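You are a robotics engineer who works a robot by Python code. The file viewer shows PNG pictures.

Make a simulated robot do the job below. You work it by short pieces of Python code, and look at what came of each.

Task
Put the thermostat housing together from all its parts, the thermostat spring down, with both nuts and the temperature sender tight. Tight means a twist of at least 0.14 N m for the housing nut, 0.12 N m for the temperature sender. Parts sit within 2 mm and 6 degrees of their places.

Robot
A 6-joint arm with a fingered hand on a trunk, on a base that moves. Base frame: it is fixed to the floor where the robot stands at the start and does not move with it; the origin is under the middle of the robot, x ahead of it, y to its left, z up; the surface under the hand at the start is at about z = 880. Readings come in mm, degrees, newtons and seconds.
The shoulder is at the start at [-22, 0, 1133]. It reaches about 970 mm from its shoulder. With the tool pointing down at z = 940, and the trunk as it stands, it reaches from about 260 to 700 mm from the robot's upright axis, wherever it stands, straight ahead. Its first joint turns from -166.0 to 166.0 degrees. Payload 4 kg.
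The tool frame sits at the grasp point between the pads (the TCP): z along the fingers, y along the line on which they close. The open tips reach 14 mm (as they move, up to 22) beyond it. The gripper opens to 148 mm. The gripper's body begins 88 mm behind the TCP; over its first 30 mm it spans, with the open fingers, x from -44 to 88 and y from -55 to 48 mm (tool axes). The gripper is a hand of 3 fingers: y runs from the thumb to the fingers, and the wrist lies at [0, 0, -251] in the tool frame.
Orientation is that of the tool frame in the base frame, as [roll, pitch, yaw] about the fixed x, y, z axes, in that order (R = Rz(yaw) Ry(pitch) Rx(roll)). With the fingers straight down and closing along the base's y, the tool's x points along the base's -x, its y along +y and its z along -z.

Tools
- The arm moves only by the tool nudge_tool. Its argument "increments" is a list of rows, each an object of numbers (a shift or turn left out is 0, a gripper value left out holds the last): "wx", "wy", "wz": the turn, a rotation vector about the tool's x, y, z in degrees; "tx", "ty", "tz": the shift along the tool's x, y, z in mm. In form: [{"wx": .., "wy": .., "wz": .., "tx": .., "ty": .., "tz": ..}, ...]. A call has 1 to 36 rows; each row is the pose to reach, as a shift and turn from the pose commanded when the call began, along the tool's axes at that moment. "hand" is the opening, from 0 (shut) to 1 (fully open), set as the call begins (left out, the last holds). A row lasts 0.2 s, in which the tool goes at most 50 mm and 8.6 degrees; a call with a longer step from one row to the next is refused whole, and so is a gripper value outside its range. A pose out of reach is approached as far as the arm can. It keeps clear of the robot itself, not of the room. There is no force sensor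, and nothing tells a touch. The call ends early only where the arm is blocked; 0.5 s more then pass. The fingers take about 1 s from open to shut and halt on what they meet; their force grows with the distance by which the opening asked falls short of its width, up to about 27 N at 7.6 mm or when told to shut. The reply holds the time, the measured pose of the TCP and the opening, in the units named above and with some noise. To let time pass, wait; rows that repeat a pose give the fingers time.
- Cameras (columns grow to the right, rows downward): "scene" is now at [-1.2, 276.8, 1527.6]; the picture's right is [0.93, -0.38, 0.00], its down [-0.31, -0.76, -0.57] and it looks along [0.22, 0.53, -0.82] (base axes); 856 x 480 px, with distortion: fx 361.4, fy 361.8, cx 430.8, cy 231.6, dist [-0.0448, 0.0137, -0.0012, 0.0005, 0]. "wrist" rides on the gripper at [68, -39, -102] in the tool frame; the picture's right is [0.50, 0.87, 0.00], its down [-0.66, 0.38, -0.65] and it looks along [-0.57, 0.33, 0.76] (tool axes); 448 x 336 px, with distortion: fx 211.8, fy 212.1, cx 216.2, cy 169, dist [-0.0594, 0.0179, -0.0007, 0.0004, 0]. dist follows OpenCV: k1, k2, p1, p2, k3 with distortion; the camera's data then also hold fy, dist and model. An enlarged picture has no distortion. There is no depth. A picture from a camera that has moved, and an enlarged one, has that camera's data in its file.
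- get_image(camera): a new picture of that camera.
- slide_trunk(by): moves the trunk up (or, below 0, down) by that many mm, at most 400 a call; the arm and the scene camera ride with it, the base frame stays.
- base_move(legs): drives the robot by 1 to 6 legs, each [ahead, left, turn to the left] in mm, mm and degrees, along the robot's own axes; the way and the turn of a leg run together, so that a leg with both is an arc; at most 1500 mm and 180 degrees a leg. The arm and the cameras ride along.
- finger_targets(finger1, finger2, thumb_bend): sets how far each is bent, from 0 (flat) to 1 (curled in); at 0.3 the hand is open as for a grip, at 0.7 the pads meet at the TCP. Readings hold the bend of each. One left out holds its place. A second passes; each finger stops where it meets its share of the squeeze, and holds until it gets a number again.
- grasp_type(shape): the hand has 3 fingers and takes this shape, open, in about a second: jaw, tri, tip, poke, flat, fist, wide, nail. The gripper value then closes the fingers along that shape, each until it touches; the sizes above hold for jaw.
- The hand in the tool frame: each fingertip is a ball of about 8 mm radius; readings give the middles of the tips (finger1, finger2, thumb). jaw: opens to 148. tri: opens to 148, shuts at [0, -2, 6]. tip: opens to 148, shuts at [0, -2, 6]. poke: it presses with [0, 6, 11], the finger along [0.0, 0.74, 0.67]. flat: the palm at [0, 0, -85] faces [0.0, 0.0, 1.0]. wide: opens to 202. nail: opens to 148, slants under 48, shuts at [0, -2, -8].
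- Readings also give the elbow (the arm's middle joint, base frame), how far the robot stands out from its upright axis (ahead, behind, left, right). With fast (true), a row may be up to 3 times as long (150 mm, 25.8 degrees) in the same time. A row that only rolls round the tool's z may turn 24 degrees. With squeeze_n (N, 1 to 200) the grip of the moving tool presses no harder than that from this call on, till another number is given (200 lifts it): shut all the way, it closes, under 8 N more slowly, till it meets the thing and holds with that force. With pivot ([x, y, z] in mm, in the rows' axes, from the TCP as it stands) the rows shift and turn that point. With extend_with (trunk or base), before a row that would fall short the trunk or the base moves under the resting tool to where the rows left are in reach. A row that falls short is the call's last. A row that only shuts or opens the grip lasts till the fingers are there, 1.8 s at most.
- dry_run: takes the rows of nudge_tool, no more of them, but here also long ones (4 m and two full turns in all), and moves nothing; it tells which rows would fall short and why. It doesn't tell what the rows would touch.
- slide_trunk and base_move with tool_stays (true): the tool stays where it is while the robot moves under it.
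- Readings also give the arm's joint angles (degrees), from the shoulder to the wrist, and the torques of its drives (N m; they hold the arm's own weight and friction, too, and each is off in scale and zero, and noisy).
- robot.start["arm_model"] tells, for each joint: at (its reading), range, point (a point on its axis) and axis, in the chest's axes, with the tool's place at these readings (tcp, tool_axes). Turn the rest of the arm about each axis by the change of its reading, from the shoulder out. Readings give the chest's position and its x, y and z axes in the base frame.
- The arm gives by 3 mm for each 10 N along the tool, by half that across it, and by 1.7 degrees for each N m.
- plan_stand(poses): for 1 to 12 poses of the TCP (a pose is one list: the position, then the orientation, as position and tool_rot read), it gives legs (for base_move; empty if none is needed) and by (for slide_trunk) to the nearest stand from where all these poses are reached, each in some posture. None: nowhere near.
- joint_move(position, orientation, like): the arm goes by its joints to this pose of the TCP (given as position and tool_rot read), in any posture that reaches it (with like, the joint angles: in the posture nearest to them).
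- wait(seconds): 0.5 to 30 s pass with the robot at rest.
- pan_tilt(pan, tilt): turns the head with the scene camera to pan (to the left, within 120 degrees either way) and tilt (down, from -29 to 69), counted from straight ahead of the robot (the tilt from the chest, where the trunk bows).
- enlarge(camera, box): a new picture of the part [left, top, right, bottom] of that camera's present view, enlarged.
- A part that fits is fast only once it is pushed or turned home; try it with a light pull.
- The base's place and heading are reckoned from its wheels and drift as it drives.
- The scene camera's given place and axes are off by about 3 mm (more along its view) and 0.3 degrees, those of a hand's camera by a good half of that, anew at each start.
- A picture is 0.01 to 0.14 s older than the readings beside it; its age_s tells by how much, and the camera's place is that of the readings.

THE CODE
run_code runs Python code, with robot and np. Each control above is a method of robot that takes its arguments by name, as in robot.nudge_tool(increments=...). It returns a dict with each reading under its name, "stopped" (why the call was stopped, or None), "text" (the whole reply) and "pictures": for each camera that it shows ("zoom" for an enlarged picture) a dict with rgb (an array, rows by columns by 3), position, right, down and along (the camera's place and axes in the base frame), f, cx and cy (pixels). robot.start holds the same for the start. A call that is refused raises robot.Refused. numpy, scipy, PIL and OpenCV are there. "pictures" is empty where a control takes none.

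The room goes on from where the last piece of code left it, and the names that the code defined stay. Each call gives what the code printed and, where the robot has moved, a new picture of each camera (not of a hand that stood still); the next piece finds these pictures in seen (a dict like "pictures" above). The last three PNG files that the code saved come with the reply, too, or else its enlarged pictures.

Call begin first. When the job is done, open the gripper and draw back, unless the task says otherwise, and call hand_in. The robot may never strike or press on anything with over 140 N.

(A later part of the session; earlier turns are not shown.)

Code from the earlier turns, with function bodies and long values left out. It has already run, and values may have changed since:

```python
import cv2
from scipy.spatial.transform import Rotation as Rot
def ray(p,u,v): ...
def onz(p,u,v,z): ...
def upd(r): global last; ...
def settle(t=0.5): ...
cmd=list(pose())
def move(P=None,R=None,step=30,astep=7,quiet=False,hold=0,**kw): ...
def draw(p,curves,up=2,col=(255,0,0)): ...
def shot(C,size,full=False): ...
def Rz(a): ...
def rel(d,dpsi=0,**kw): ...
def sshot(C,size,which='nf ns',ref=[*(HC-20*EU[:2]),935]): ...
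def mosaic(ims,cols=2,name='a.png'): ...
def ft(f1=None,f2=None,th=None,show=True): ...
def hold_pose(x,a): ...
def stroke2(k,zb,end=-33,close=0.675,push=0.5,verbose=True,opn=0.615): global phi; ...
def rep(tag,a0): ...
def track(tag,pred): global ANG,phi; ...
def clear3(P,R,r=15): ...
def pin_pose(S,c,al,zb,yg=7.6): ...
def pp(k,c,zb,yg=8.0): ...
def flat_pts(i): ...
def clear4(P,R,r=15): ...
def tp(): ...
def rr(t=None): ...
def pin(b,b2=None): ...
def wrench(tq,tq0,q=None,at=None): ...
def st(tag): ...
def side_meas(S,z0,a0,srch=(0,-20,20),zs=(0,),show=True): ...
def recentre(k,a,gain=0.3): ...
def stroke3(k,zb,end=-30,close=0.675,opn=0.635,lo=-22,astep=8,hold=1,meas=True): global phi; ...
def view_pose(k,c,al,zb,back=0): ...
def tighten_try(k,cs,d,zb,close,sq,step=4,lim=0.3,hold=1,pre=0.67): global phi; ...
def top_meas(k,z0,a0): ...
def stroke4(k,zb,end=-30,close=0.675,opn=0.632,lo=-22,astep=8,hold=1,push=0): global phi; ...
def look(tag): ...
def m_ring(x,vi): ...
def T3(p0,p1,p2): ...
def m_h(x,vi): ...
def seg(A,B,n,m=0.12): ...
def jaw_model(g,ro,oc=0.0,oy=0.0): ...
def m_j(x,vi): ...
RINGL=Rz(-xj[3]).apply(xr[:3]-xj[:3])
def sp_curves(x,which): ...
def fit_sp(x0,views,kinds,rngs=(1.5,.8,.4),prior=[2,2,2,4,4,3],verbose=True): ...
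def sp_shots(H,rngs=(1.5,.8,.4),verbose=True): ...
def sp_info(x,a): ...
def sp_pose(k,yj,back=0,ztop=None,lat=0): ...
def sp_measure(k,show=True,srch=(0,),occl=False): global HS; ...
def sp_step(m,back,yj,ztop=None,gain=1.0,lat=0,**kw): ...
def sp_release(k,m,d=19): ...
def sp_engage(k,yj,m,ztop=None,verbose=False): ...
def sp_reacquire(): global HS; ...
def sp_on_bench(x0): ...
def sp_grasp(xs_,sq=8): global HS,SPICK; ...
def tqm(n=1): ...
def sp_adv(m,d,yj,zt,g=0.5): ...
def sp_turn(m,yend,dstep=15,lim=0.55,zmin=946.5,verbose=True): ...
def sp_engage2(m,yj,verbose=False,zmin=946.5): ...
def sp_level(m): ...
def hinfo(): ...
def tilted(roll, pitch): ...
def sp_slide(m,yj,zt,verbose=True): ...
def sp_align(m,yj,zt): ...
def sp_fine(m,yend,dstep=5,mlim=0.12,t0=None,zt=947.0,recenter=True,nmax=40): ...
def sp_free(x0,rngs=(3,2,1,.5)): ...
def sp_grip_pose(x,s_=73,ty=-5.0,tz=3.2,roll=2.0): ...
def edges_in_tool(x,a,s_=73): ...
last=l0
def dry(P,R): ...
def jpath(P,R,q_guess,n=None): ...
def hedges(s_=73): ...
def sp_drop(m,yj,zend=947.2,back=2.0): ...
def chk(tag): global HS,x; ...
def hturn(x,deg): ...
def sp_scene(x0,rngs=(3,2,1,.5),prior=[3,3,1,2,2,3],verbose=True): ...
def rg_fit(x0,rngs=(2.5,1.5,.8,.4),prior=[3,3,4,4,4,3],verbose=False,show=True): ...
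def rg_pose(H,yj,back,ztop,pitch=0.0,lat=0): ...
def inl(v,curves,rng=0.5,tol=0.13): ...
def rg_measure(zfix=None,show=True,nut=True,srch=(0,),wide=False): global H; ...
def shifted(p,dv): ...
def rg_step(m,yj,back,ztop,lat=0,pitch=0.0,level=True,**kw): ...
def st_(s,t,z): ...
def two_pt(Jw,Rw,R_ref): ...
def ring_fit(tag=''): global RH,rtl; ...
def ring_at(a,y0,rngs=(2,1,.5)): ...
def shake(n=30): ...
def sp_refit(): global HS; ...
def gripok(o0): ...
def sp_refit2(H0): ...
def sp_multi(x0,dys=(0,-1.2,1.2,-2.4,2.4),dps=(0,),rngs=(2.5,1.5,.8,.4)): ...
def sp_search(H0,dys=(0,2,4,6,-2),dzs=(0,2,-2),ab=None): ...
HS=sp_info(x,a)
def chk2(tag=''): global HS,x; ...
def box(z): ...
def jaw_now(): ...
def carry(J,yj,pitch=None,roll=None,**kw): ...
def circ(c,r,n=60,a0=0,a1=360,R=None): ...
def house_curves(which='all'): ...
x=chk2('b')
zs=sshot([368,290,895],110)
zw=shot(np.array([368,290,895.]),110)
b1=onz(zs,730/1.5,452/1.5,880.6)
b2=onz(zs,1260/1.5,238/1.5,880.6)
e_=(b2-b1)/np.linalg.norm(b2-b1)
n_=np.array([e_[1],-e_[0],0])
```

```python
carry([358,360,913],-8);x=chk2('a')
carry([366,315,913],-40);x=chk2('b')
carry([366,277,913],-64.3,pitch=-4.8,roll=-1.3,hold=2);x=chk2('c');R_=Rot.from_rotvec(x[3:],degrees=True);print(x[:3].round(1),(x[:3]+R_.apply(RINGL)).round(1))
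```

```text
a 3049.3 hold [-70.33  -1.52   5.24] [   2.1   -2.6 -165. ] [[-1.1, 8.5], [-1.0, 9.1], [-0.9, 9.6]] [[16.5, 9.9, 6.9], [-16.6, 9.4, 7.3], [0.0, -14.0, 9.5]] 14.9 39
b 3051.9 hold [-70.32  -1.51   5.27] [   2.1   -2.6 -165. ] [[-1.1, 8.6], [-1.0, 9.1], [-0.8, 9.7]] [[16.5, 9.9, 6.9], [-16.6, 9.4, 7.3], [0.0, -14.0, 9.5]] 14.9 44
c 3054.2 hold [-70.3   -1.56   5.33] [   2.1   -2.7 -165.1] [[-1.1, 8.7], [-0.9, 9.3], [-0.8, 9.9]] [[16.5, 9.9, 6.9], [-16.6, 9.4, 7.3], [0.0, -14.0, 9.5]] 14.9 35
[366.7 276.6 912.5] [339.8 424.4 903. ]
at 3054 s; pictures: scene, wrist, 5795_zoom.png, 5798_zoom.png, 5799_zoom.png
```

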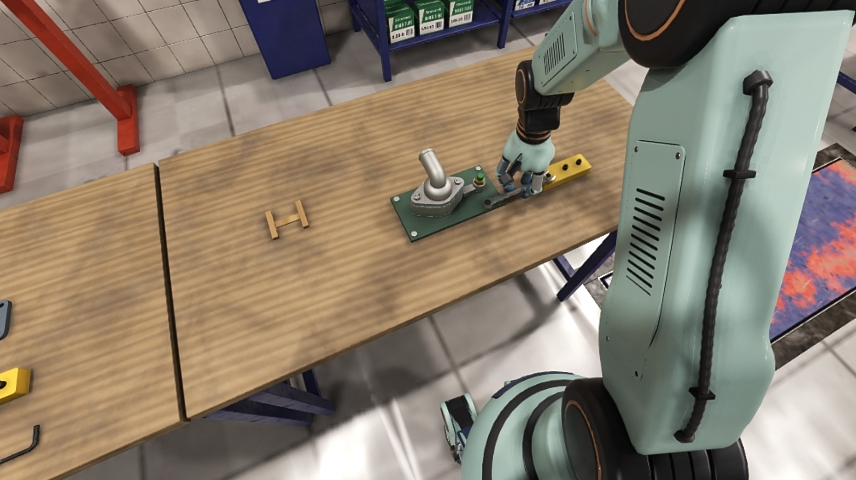

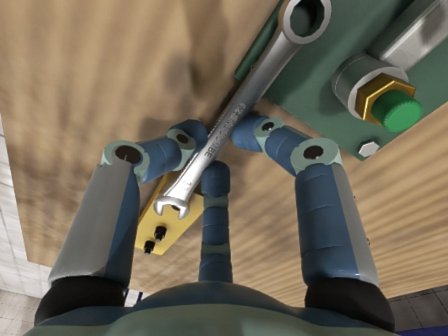

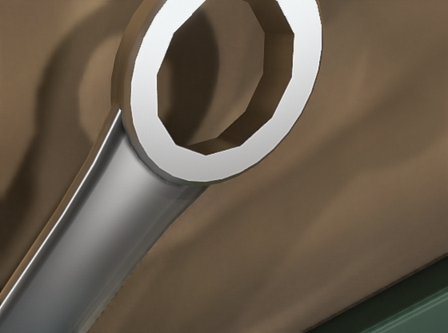

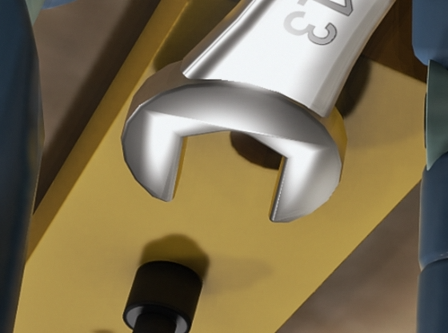

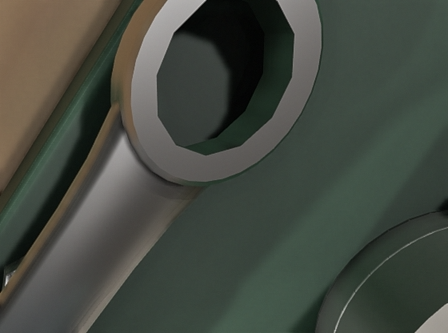

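```python
rel([3,0,-2.5],quiet=True,hold=2);h0=HS[0].copy()
for i in range(6):
    rel([0,0,-0.7],quiet=True,hold=2);x=chk2('down');R_=Rot.from_rotvec(x[3:],degrees=True);print('    ',x[:3].round(1),(x[:3]+R_.apply(RINGL)).round(1))
    if np.linalg.norm(HS[0]-h0)>0.4 and x[2]<908.3: break
```

```text
down 3055.6 hold [-70.31  -1.54   5.26] [   2.1   -2.7 -165. ] [[-1.0, 8.6], [-0.9, 9.2], [-0.8, 9.8]] [[16.5, 9.9, 6.9], [-16.6, 9.4, 7.3], [0.0, -14.0, 9.5]] 14.9 36
     [369.7 277.5 909.3] [342.7 425.2 900. ]
down 3056.3 hold [-70.33  -1.53   5.46] [   2.2   -2.5 -165. ] [[-1.1, 8.7], [-0.9, 9.2], [-0.8, 9.8]] [[16.5, 9.9, 6.9], [-16.6, 9.4, 7.3], [0.0, -14.0, 9.5]] 14.9 35
     [369.8 276.8 908.2] [342.7 424.5 899.1]
down 3057.4 hold [-70.04  -0.7    5.4 ] [  -1.4   -0.7 -164.3] [[-1.0, 7.8], [-1.1, 8.1], [-1.2, 8.4]] [[18.0, 11.6, 5.1], [-16.9, 12.9, 4.5], [-0.6, -12.5, 3.8]] 15.7 10
     [370.8 277.6 907.1] [342.2 425.2 900.2]
at 3057 s; pictures: scene, wrist, 5809_zoom.png, 5812_zoom.png, 5813_zoom.png
```

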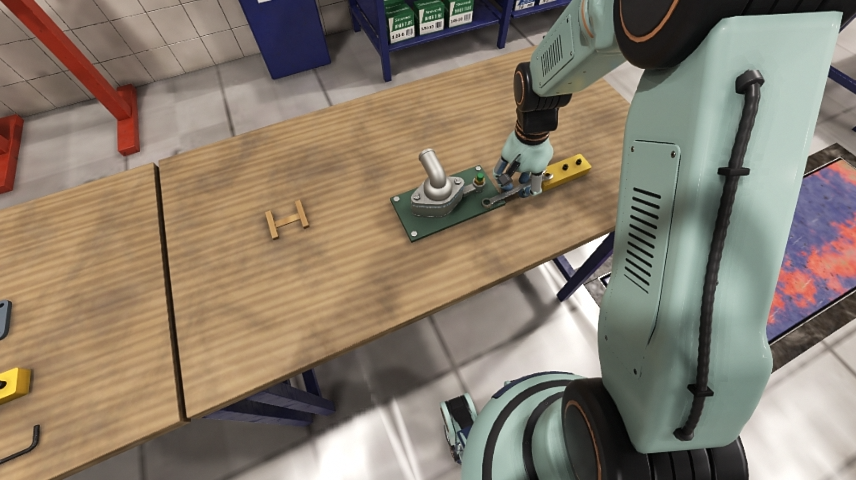

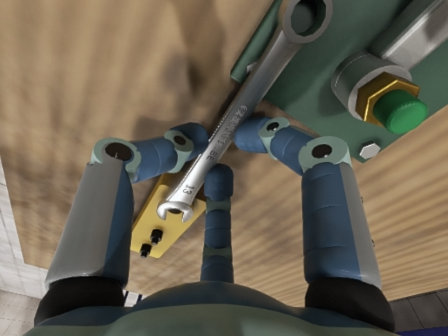

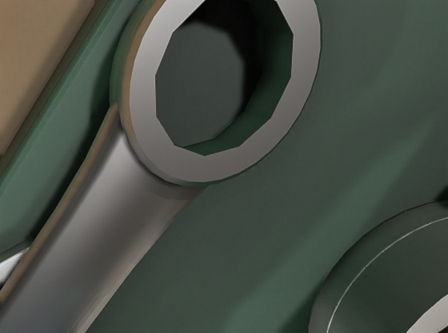

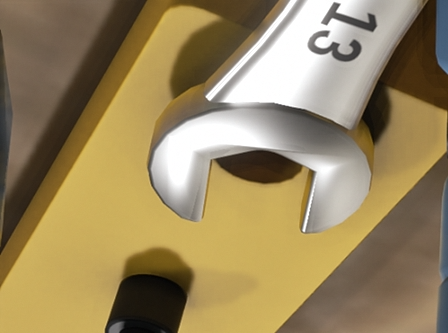

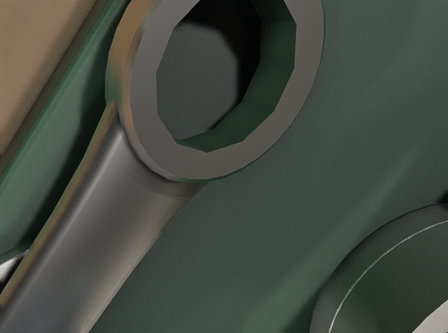

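```python
for i in range(8):
    r=upd(robot.nudge_tool(increments=[dict(tz=0)]));print(r['time_s'],r['fingertips'],r['bend'],r['opening'],r['joint torques'])
```

```text
3058.1 [[15.1, 9.8, 8.0], [-17.1, 10.6, 7.5], [-0.1, -16.3, 9.2]] [0.63, 0.63, 0.69] 15.8 [0.96, -15.72, 0.01, -3.51, -0.11, 0.26, -0.06]
3058.8 [[17.1, 11.7, 5.0], [-17.2, 12.1, 5.5], [0.0, -11.7, 5.8]] [0.63, 0.63, 0.67] 15.9 [0.93, -17.28, -0.08, -4.41, -0.11, 0.0, 0.0]
3059.3 [[18.0, 11.5, 6.4], [-16.0, 12.7, 6.4], [0.0, -11.7, 5.8]] [0.63, 0.63, 0.67] 15.0 [0.9, -16.94, 0.12, -4.25, -0.12, 0.03, -0.01]
3060.0 [[14.5, 11.0, 5.6], [-17.8, 8.4, 5.9], [-0.8, -15.0, 7.9]] [0.64, 0.64, 0.68] 15.5 [0.92, -17.08, -0.03, -4.18, -0.16, 0.06, 0.02]
3060.7 [[18.5, 10.6, 6.9], [-14.9, 14.0, 6.9], [0.3, -13.4, 4.6]] [0.62, 0.63, 0.67] 15.0 [0.94, -17.04, 0.1, -4.32, -0.03, 0.11, -0.06]
3061.4 [[15.7, 12.6, 6.8], [-17.6, 10.5, 6.5], [-0.1, -14.6, 8.5]] [0.64, 0.63, 0.68] 16.0 [0.89, -17.09, -0.08, -4.15, -0.14, 0.01, 0.0]
3061.7 [[14.0, 12.1, 7.4], [-19.5, 9.1, 7.0], [0.5, -14.3, 7.4]] [0.64, 0.63, 0.68] 15.1 [0.88, -17.02, -0.04, -4.28, -0.14, -0.02, 0.01]
3062.4 [[19.1, 8.6, 3.8], [-14.3, 12.6, 2.8], [0.5, -14.3, 7.4]] [0.63, 0.65, 0.68] 15.1 [0.96, -16.77, -0.09, -4.25, -0.13, 0.04, -0.03]
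at 3062 s; pictures: scene, wrist
```

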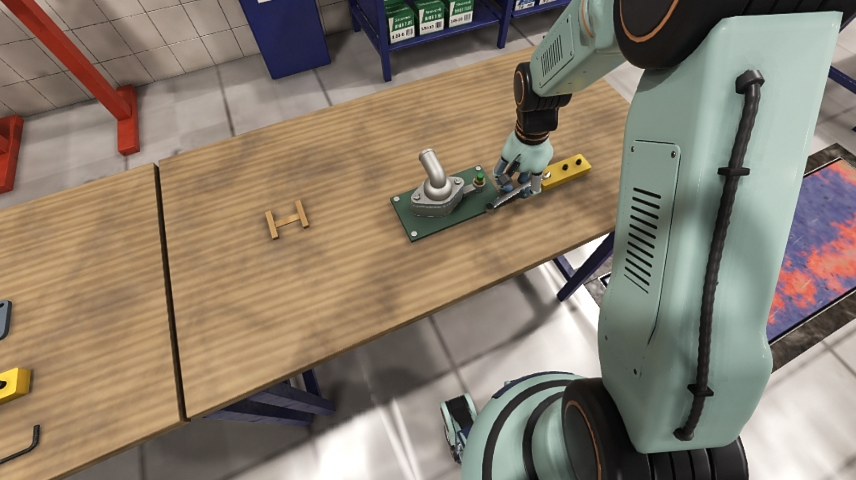

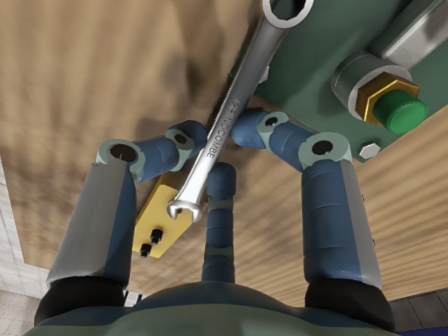

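```python
ft(0.62,0.62,0.60,show=False);print(last['fingertips'])
for i in range(2):
    r=settle(0.5);print(r['time_s'],r['fingertips'],r['bend'],r['opening'])
zs=sshot([358,350,900],150)
mosaic([cv2.resize(zs['rgb'],None,fx=1.5,fy=1.5)],cols=1)
```

```text
[[20.3, 10.6, 6.3], [-20.3, 11.6, 6.5], [-0.1, -27.5, 6.4]]
3064.1 [[20.3, 10.6, 6.3], [-20.3, 11.6, 6.5], [-0.1, -27.5, 6.4]] [0.62, 0.62, 0.6] 28.1
3064.6 [[20.3, 10.6, 6.3], [-20.3, 11.6, 6.5], [-0.1, -27.5, 6.4]] [0.62, 0.62, 0.6] 28.1
at 3065 s; pictures: scene, wrist, a.png
```

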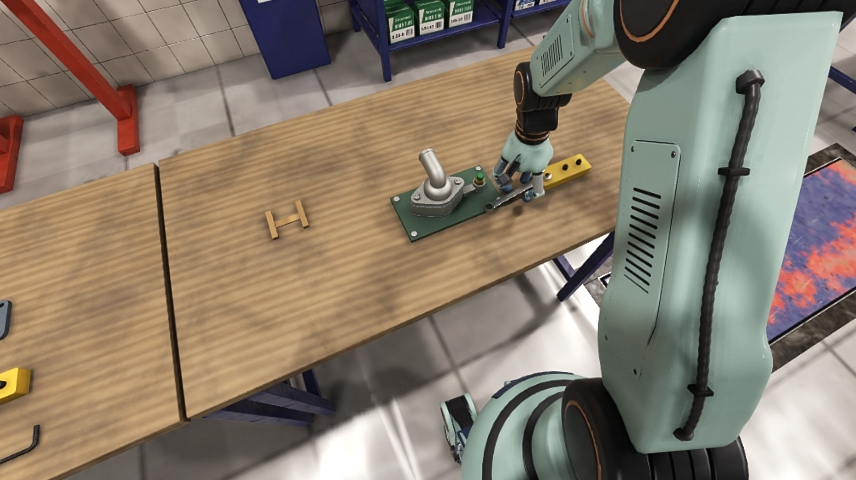

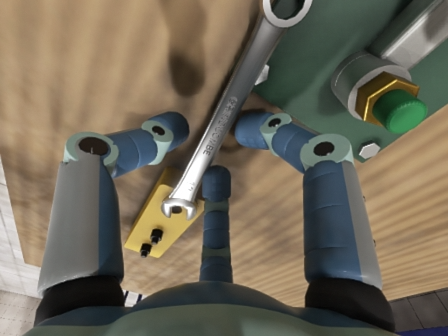

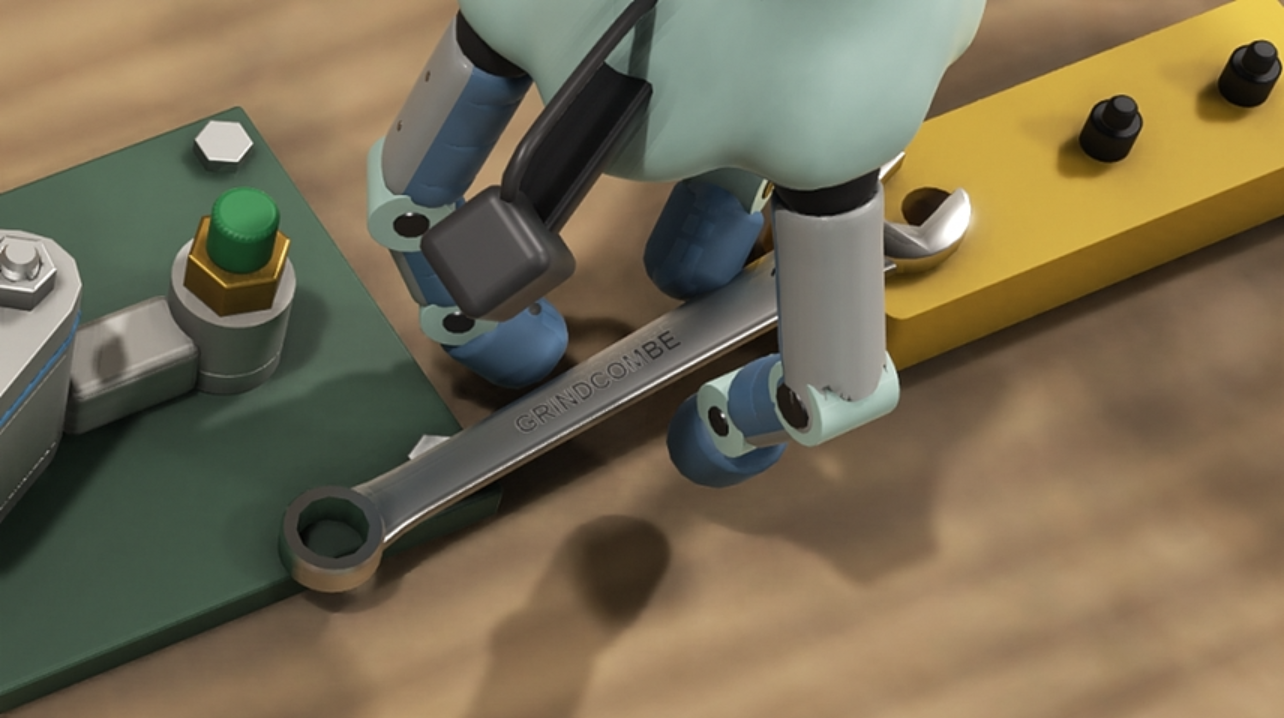

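```python
pw=shot(np.array([368,280,907.]),44)['full']
js=onz(pw,180,208,907.5);print(js)
rcs=onz(zs,333/1.5,527/1.5,899.3);print(rcs,np.linalg.norm(js-rcs))
e=js-rcs;yaw=np.degrees(np.arctan2(e[1],e[0]));print(yaw)
assert abs(np.linalg.norm(js-rcs)-150.4)<6
rel([0,0,12],step=4,quiet=True);rel([-4,8,0],dpsi=4,hold=2,quiet=True)
x0=np.r_[js,(Rz(yaw)*Rot.from_euler('y',-4.8,degrees=True)*Rz(15.4)).as_rotvec(degrees=True)]
xq,a,b=sp_multi(x0,rngs=(4,2.5,1.5,.8,.4));xq,a,b=sp_multi(xq)
mosaic([draw(a,sp_curves(xq,'j')),draw(b,sp_curves(xq,'r'))])
```

```text
[373.87 284.68 907.5 ]
[331.5 424.  899.3] 145.8502375013833
-73.08619256444604
score 50 [374.41 283.13 909.48] [ -3.  -10.8 -58.7] ring [334.4 426.  884.3]
score 51 [374.56 282.74 909.27] [ -3.2 -12.  -57.4] ring [331.8 424.2 881. ]
at 3066 s; pictures: scene, wrist, a.png
```

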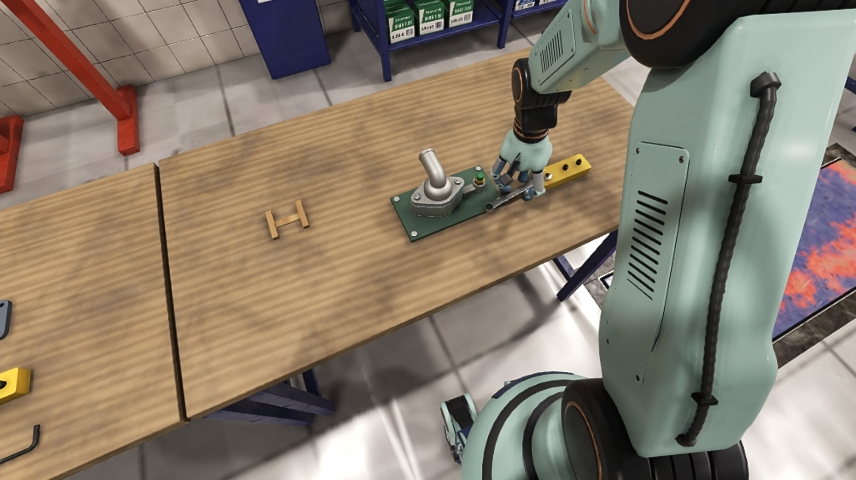

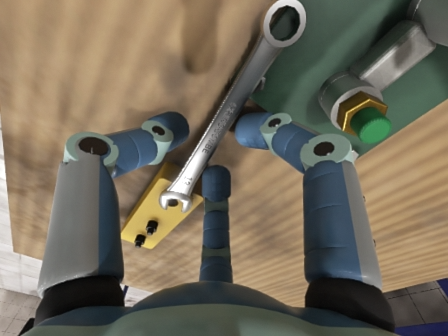

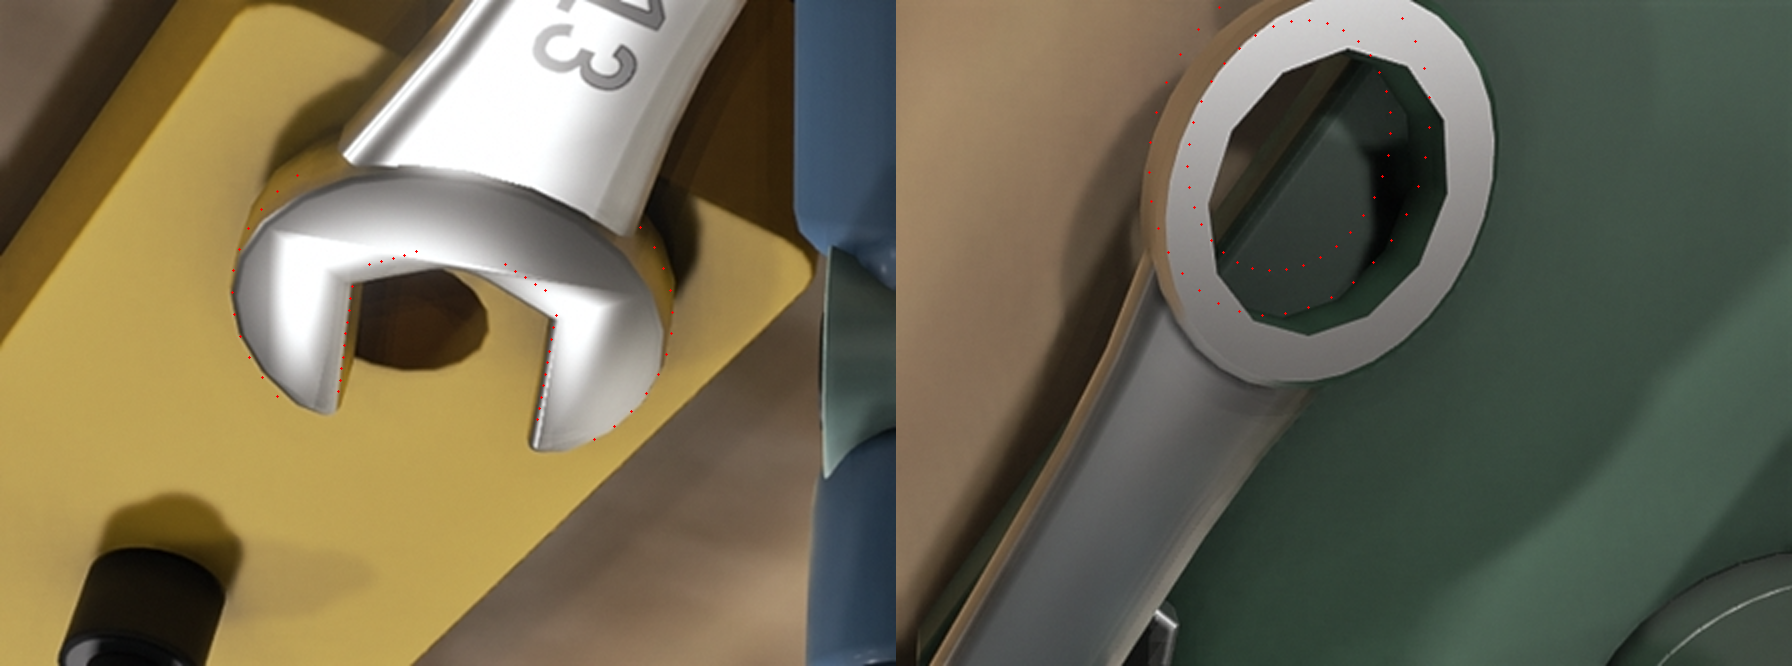

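```python
def sp_from_px(pw,jpx,zj,rpx,zr):
    js=onz(pw,*jpx,zj);rc=onz(pw,*rpx,zr);e=js-rc;L=np.linalg.norm(e);print(js.round(1),rc.round(1),round(L,1));assert abs(L-150.4)<6
    yaw=np.degrees(np.arctan2(e[1],e[0]));pit=-np.degrees(np.arcsin((zj+4.05-zr)/150.4));R_=Rz(yaw)*Rot.from_euler('y',pit,degrees=True)*Rz(15.4)
    return np.r_[rc-R_.apply(RINGL),R_.as_rotvec(degrees=True)]
x0=sp_from_px(a['full'],(176,200),907.5,(285,22),899.3)
xq,a,b=sp_multi(x0,dys=(0,-.8,.8),rngs=(2.5,1.5,.8,.4))
mosaic([draw(a,sp_curves(xq,'j')),draw(b,sp_curves(xq,'r'))])
```

```text
[373.2 284.9 907.5] [331.4 424.2 899.3] 145.7
score 96 [375.97 279.93 907.9 ] [ -1.3  -4.3 -57.4] ring [331.7 423.6 900.1]
at 3066 s; pictures: a.png
```

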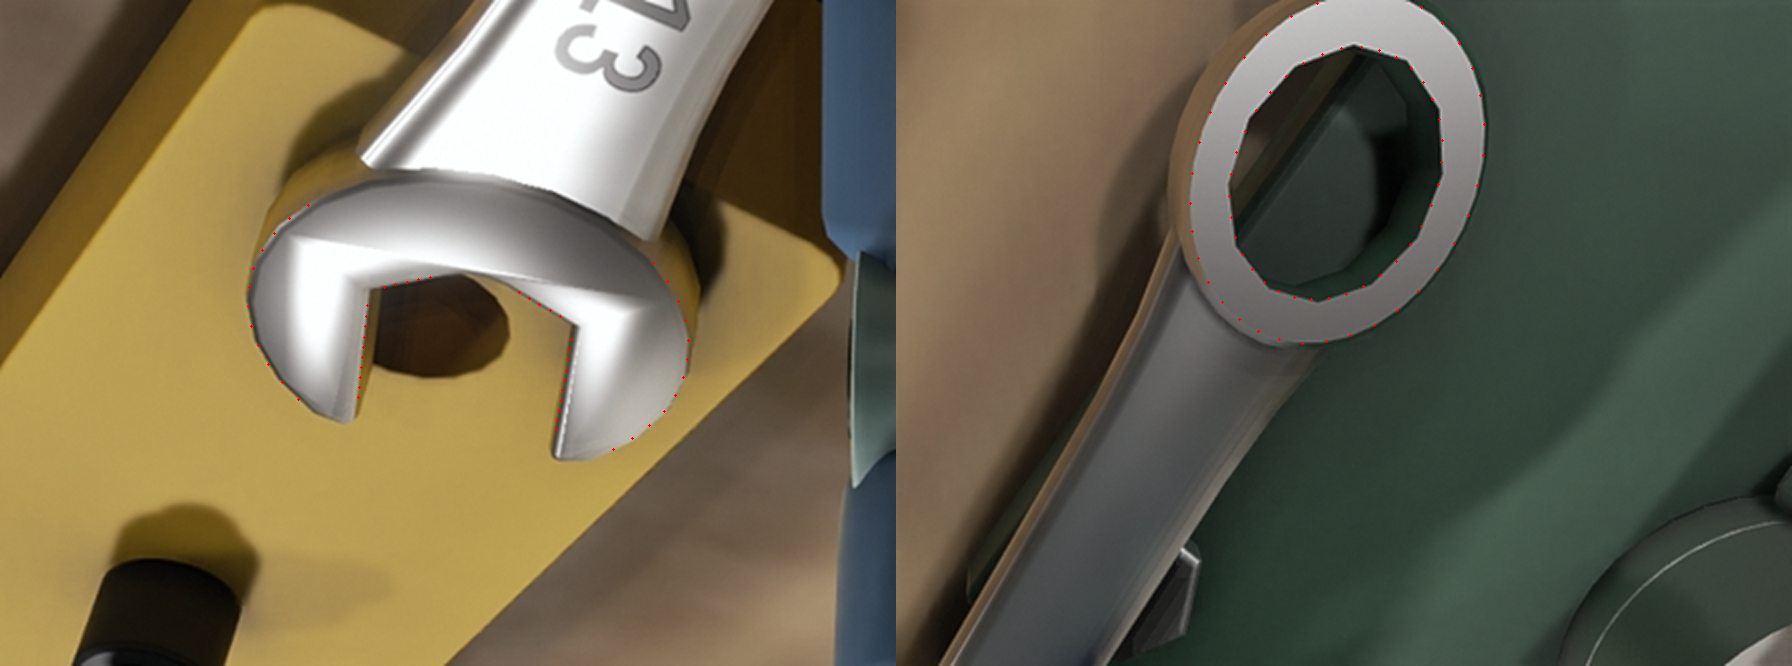

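```python
def F_approach(xq,s_=77,ty=-3.6,tz=5.0):
    ft(0.645,0.645,0.60,show=False)
    P,R=sp_grip_pose(xq,s_=s_,ty=ty,tz=tz,roll=0.0);assert np.linalg.norm(P-cmd[0])<40
    move(P+[0,0,11],R,step=4,astep=2,quiet=True,hold=2)
    for i,h_ in enumerate((5,0,0,0)):
        xq,a,b=sp_free(xq,rngs=(1.5,1,.5));E=np.mean(edges_in_tool(xq,a,s_),0);print(E.round(1),last['fingertips'])
        d=E-[0,ty,tz+h_]
        if h_==0 and abs(d[2])<0.3 and abs(d[1])<0.6: break
        rel(cmd[1].apply(d*[0.7,0.8,0.9]),step=2,quiet=True,hold=2)
    xq,a,b=sp_free(xq,rngs=(1.5,1,.5));print([np.mean(edges_in_tool(xq,a,s_+d_),0).round(1).tolist() for d_ in (-17,0,17)],last['fingertips'])
    return xq,a
xq,a=F_approach(xq)
```

```text
fit [376.01 280.6  907.36  -0.09   0.06  -0.03] n 113 med mm 0.048
[376.01 280.6  907.36] [ -1.4  -4.4 -57.4] ring [331.8 424.3 899.3]
[ 2.6 -4.3 15.6] [[15.7, 9.8, 6.5], [-16.1, 10.0, 5.7], [-0.1, -27.5, 6.4]]
fit [375.7  279.95 907.43  -0.09  -0.18   0.03] n 119 med mm 0.046
[375.7  279.95 907.43] [ -1.3  -4.6 -57.4] ring [331.5 423.6 899. ]
[ 0.1 -3.7 11. ] [[15.7, 9.8, 6.5], [-16.1, 10.0, 5.7], [-0.1, -27.5, 6.4]]
fit [375.94 280.15 907.32   0.2   -0.02   0.05] n 121 med mm 0.043
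[375.94 280.15 907.32] [ -1.2  -4.4 -57.4] ring [331.6 423.8 899.4]
[-0.3 -3.7  5.6] [[15.7, 9.8, 6.5], [-16.1, 10.0, 5.7], [-0.1, -27.5, 6.4]]
fit [375.95 280.08 907.01  -0.02   0.11  -0.01] n 120 med mm 0.046
[375.95 280.08 907.01] [ -1.3  -4.4 -57.4] ring [331.6 423.7 899.1]
[-0.3 -3.7  5.8] [[15.7, 9.8, 6.5], [-16.1, 10.0, 5.7], [-0.1, -27.5, 6.4]]
fit [375.49 280.62 907.29  -0.15   0.05   0.08] n 120 med mm 0.047
[375.49 280.62 907.29] [ -1.4  -4.5 -57.3] ring [330.9 424.1 899.1]
[[-16.9, -3.6, 4.1], [0.1, -3.7, 4.1], [17.1, -3.7, 4.1]] [[15.7, 9.8, 6.5], [-16.1, 10.0, 5.7], [-0.1, -27.5, 6.4]]
at 3072 s; pictures: scene, wrist, 5861_zoom.png, 5864_zoom.png, 5865_zoom.png
```

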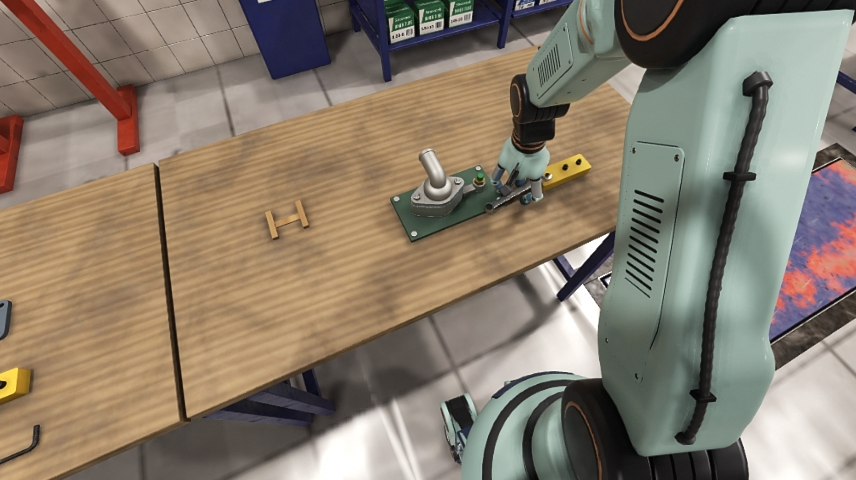

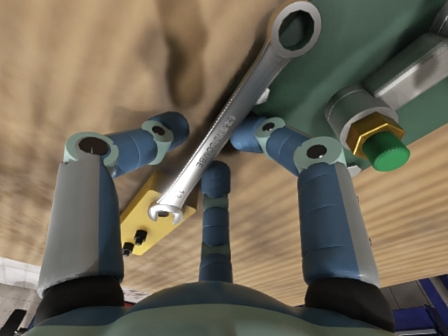

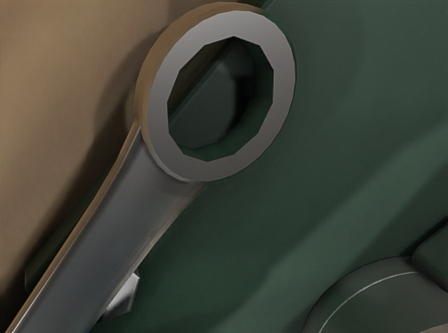

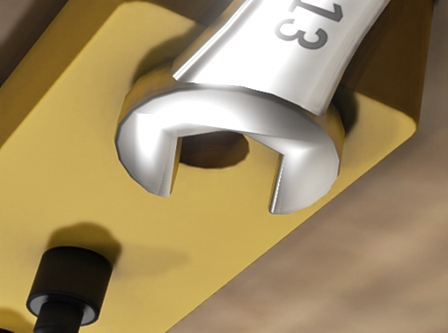

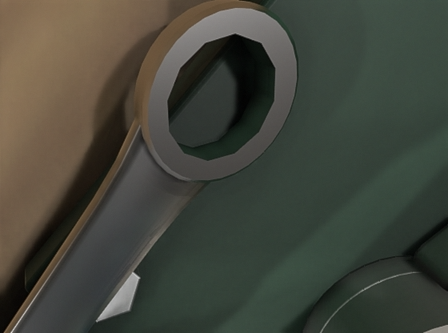

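```python
for i in range(5):
    rel([0,0,0.35],quiet=True,hold=2)
    xq,a,b=sp_free(xq,rngs=(1.5,1,.5));E=np.mean(edges_in_tool(xq,a,77),0);print(E)
    if E[2]>4.6: break
def sample(n=4,tag=''):
    for i in range(n):
        r=upd(robot.nudge_tool(increments=[dict(tz=0)]));print(tag,r['time_s'],r['fingertips'],r['bend'],r['opening'],r['joint torques'])
upd(robot.nudge_tool(increments=[dict(tz=0)],squeeze_n=12))
ft(th=0.68,show=False);print(last['fingertips']);sample(5)
HS=hold_pose(xq,a);x,a,b=sp_search(HS,dys=(0,2,4),dzs=(0,));HS=sp_info(x,a);chk2()
```

```text
fit [375.46 280.54 907.35   0.02  -0.14  -0.01] n 120 med mm 0.043
[375.46 280.54 907.35] [ -1.3  -4.5 -57.3] ring [330.9 424.1 899.1]
[ 0.1 -3.7  4.3]
fit [375.58 279.42 907.43  -0.08   0.29  -0.16] n 120 med mm 0.045
[375.58 279.42 907.43] [ -1.5  -4.4 -57.4] ring [331.4 423.1 899.2]
[ 0.2 -3.7  5.3]
[[17.4, 12.8, 6.5], [-16.7, 11.9, 5.8], [0.3, -13.0, 7.4]]
 3075.4 [[13.9, 8.3, 5.4], [-15.6, 7.8, 6.4], [0.4, -13.3, 4.9]] [0.66, 0.65, 0.66] 11.0 [0.87, -16.69, 0.06, -3.99, -0.05, 0.01, -0.01]
 3076.1 [[17.4, 10.4, 6.5], [-16.8, 9.9, 6.0], [0.1, -6.1, 3.5]] [0.63, 0.64, 0.69] 8.6 [0.88, -16.0, -0.05, -3.96, -0.13, -0.11, 0.02]
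 3076.8 [[16.2, 9.9, 4.3], [-15.8, 9.4, 5.8], [0.1, -18.9, 7.9]] [0.65, 0.64, 0.66] 17.4 [0.92, -16.42, -0.12, -3.96, -0.11, -0.06, -0.03]
 3077.6 [[18.0, 7.3, 7.2], [-17.2, 7.4, 4.7], [-0.2, -5.5, 2.8]] [0.64, 0.64, 0.69] 7.8 [0.94, -16.04, -0.03, -4.08, -0.09, -0.05, -0.03]
 3078.2 [[15.8, 10.2, 6.8], [-16.2, 10.5, 7.7], [0.2, -15.0, 8.1]] [0.64, 0.64, 0.68] 14.8 [0.79, -16.59, -0.16, -3.95, -0.06, -0.07, -0.05]
(37, 12)
jaw [377.35 280.9  907.84] rpy [ -5.9  -4.7 -58.1] | in tool [-75.94  -1.38   3.29] [  -4.5   -0.2 -165.1]
 3078.2 hold [-75.9   -1.35   3.24] [  -4.6   -0.5 -165.3] [[-0.9, 6.4], [-0.7, 6.8], [-0.5, 7.4]] [[15.8, 10.2, 6.8], [-16.2, 10.5, 7.7], [0.2, -15.0, 8.1]] 14.8 36
at 3078 s; pictures: scene, wrist, 5884_zoom.png, 5886_zoom.png, 5887_zoom.png
```

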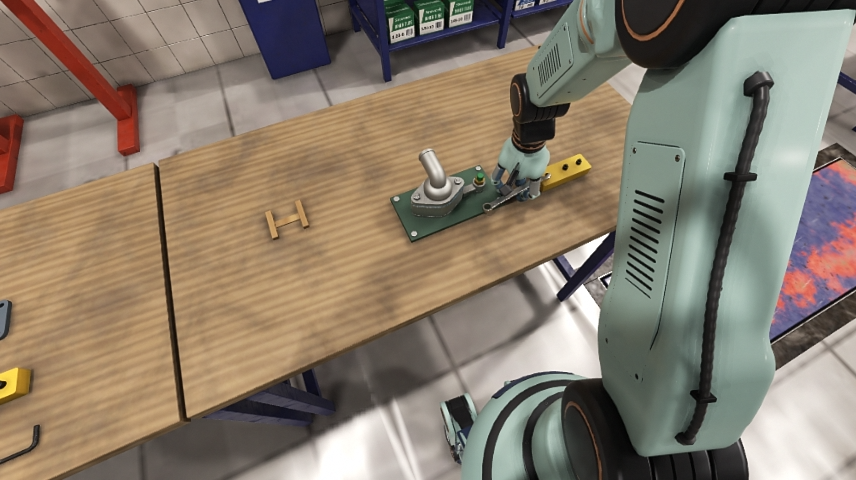

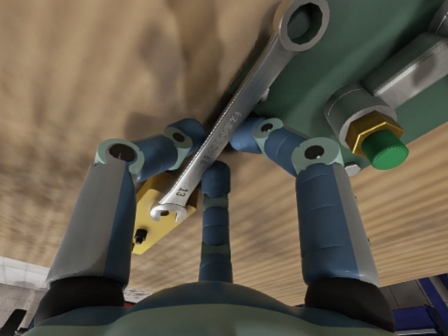

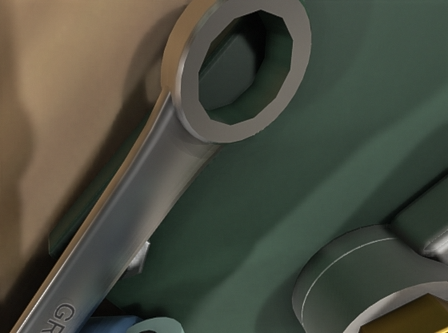

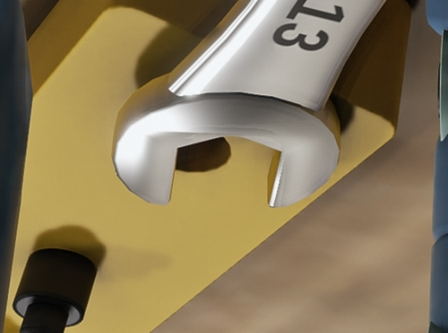

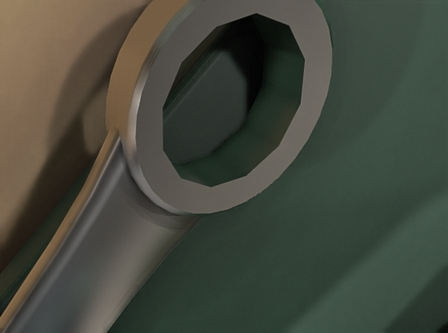

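```python
ft(0.62,0.62,0.58,show=False);print(last['fingertips']);sample(2)
zs=sshot([358,350,900],150)
mosaic([cv2.resize(zs['rgb'],None,fx=1.5,fy=1.5)],cols=1)
```

```text
[[18.7, 12.1, 6.2], [-18.5, 12.0, 6.8], [0.3, -34.7, 6.6]]
 3079.8 [[18.7, 12.1, 6.2], [-18.5, 12.0, 6.8], [0.4, -35.0, 7.0]] [0.62, 0.62, 0.57] 35.8 [0.77, -16.09, -0.02, -3.66, -0.12, -0.01, -0.01]
 3080.1 [[18.7, 12.1, 6.2], [-18.5, 12.0, 6.8], [0.4, -35.0, 7.0]] [0.62, 0.62, 0.57] 35.8 [1.08, -15.97, -0.13, -3.81, -0.11, 0.0, -0.02]
at 3080 s; pictures: scene, wrist, a.png
```

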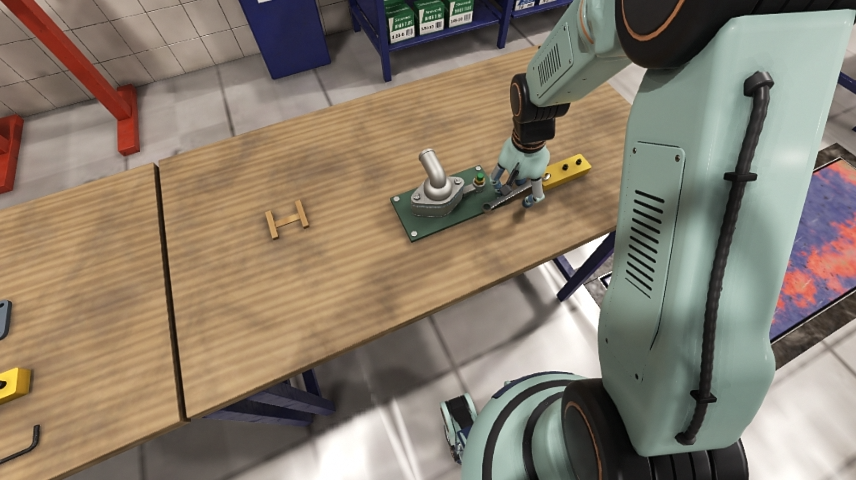

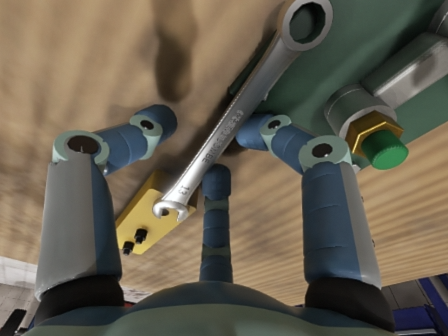

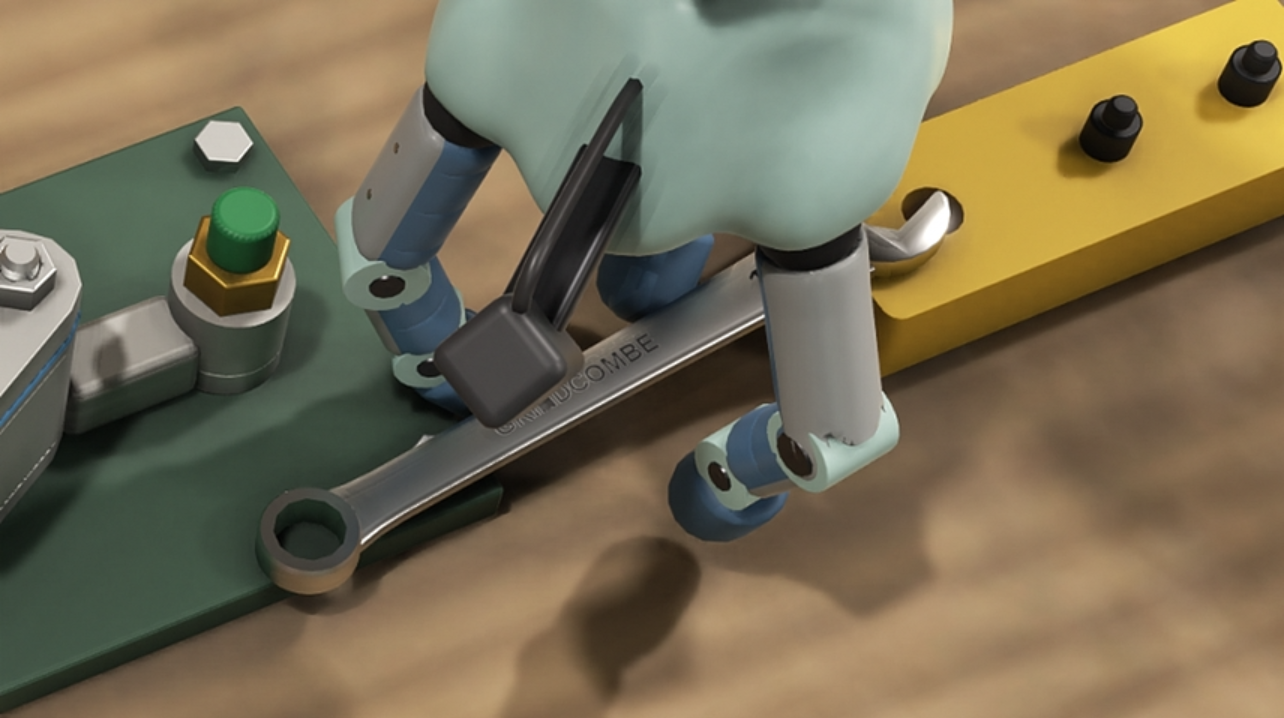

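```python
upd(robot.nudge_tool(increments=[dict(tz=0)],squeeze_n=200))
pw=shot(np.array([372,284,907.]),44)['full']
x0=sp_from_px(pw,(171,210),907.4,(305,24),899.2)
xq,a,b=sp_multi(x0,dys=(0,-.8,.8),rngs=(2.5,1.5,.8,.4))
print([np.mean(edges_in_tool(xq,a,77+d_),0).round(1).tolist() for d_ in (-17,0,17)],last['fingertips'])
mosaic([draw(a,sp_curves(xq,'j')),draw(b,sp_curves(xq,'r'))])
```

```text
[373.8 288.9 907.4] [331.9 427.2 899.2] 144.7
score 89 [376.39 284.12 907.28] [ -1.6  -4.4 -57.5] ring [332.5 427.8 899.1]
[[-12.6, -1.4, 5.0], [4.4, -1.5, 5.0], [21.4, -1.5, 5.0]] [[18.7, 12.1, 6.2], [-18.5, 12.0, 6.8], [0.4, -35.0, 7.0]]
at 3080 s; pictures: scene, wrist, a.png
```

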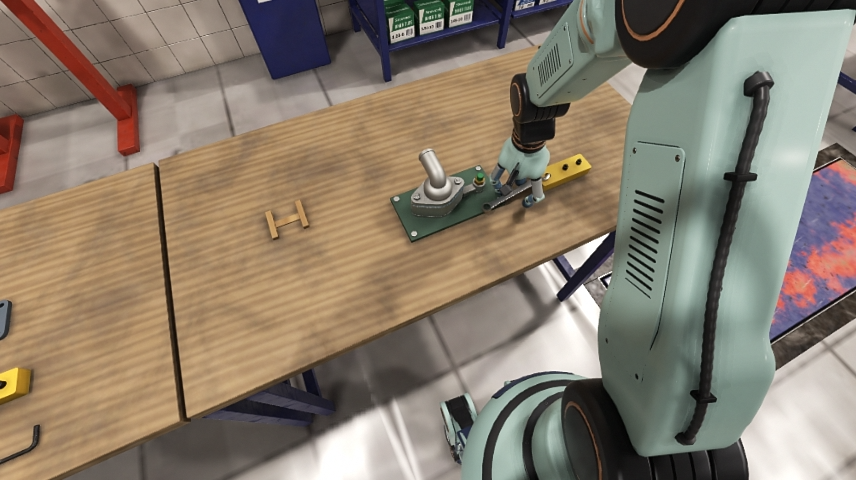

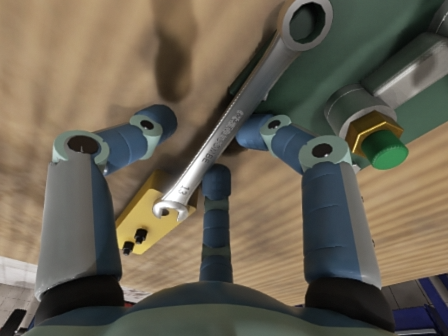

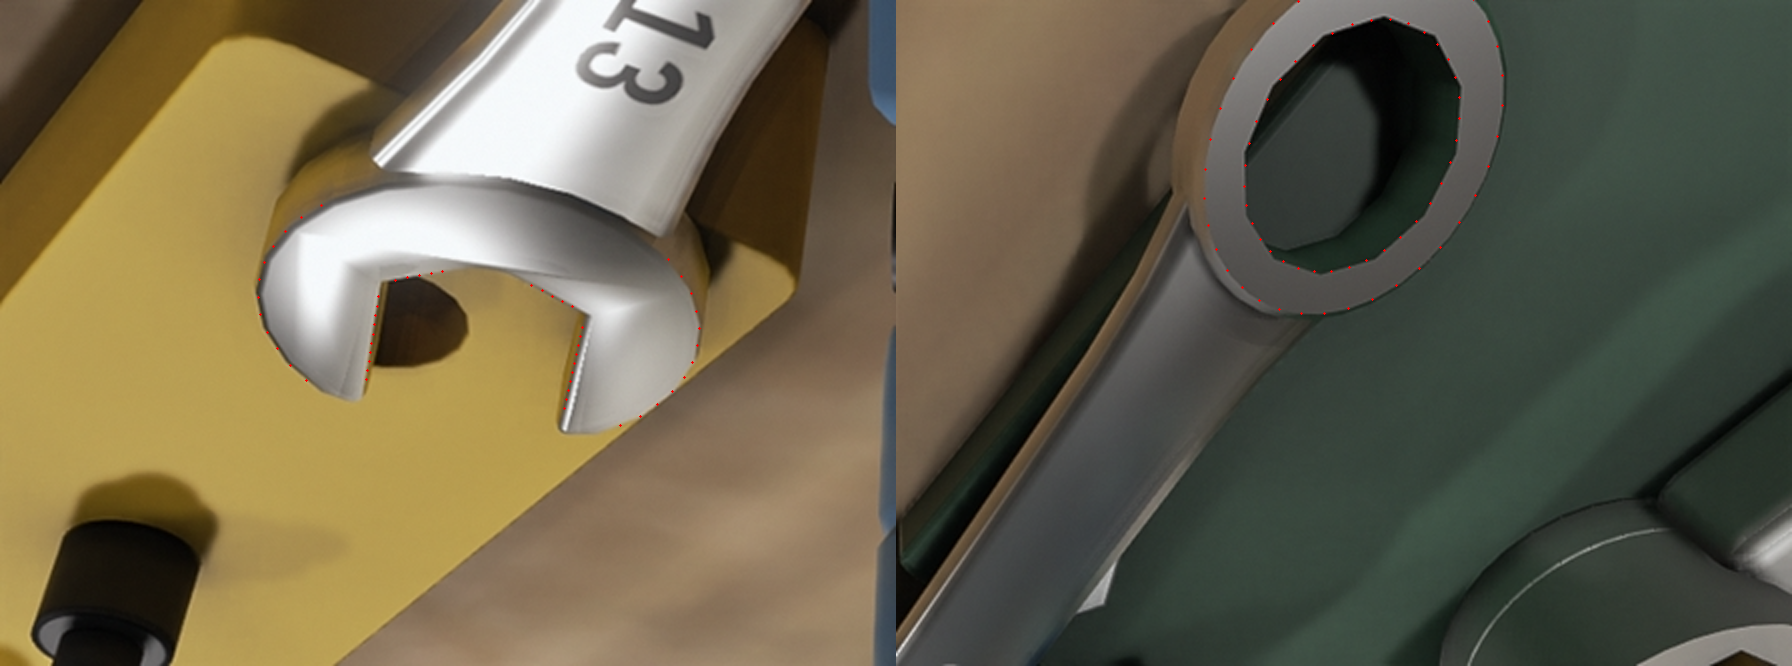

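```python
rel(cmd[1].apply([3.5,1.6,0]),quiet=True,hold=2)
ft(0.645,0.645,0.63,show=False)
for i in range(4):
    xq,a,b=sp_free(xq,rngs=(1.5,1,.5));E=np.mean(edges_in_tool(xq,a,77),0);print(E,last['fingertips'])
    if 4.5<E[2]<5.6: break
    rel([0,0,0.4*np.sign(5-E[2])],quiet=True,hold=2)
HS=hold_pose(xq,a)
ft(th=0.655,show=False);print(last['fingertips'],last['bend'],last['opening'])
ft(th=0.667,show=False);print(last['fingertips'],last['bend'],last['opening'])
rel([0,0,4],step=4,quiet=True,hold=1);print(last['fingertips']);sample(2)
x,a,b=sp_search(HS,dys=(0,2),dzs=(0,2,4));HS=sp_info(x,a);x=chk2()
```

```text
fit [376.17 284.83 907.3    0.12   0.01   0.09] n 117 med mm 0.061
[376.17 284.83 907.3 ] [ -1.6  -4.3 -57.4] ring [332.  428.5 899.4]
[ 0.9 -3.6  5.3] [[16.3, 9.9, 5.3], [-16.0, 10.0, 6.8], [-0.6, -21.4, 6.1]]
[[16.1, 10.0, 5.6], [-16.1, 10.2, 4.3], [-0.6, -17.4, 5.5]] [0.64, 0.64, 0.65] 16.3
[[14.7, 14.1, 7.2], [-16.5, 11.3, 8.4], [-0.2, -12.0, 6.0]] [0.63, 0.63, 0.67] 14.7
[[16.6, 9.6, 5.9], [-17.3, 10.5, 6.3], [0.1, -19.8, 6.9]]
 3086.3 [[16.6, 11.1, 5.7], [-16.5, 10.4, 5.5], [-0.1, -14.4, 5.4]] [0.63, 0.64, 0.65] 15.9 [0.87, -16.1, 0.05, -3.8, -0.1, -0.06, -0.06]
 3086.6 [[17.3, 9.0, 5.8], [-17.4, 9.4, 6.0], [-0.5, -16.2, 5.2]] [0.64, 0.64, 0.65] 15.2 [0.84, -15.86, -0.21, -3.83, -0.14, -0.02, -0.02]
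(41, 60)
jaw [377.58 286.33 907.85] rpy [ -7.   -2.9 -57.1] | in tool [-74.76  -1.66   6.12] [  -5.7    1.6 -164.1]
 3086.6 hold [-74.75  -1.63   6.14] [  -5.6    1.6 -164.1] [[-2.4, 7.6], [-2.6, 7.6], [-2.7, 7.6]] [[17.3, 9.0, 5.8], [-17.4, 9.4, 6.0], [-0.5, -16.2, 5.2]] 15.2 39
at 3087 s; pictures: scene, wrist, 5915_zoom.png, 5917_zoom.png, 5918_zoom.png
```

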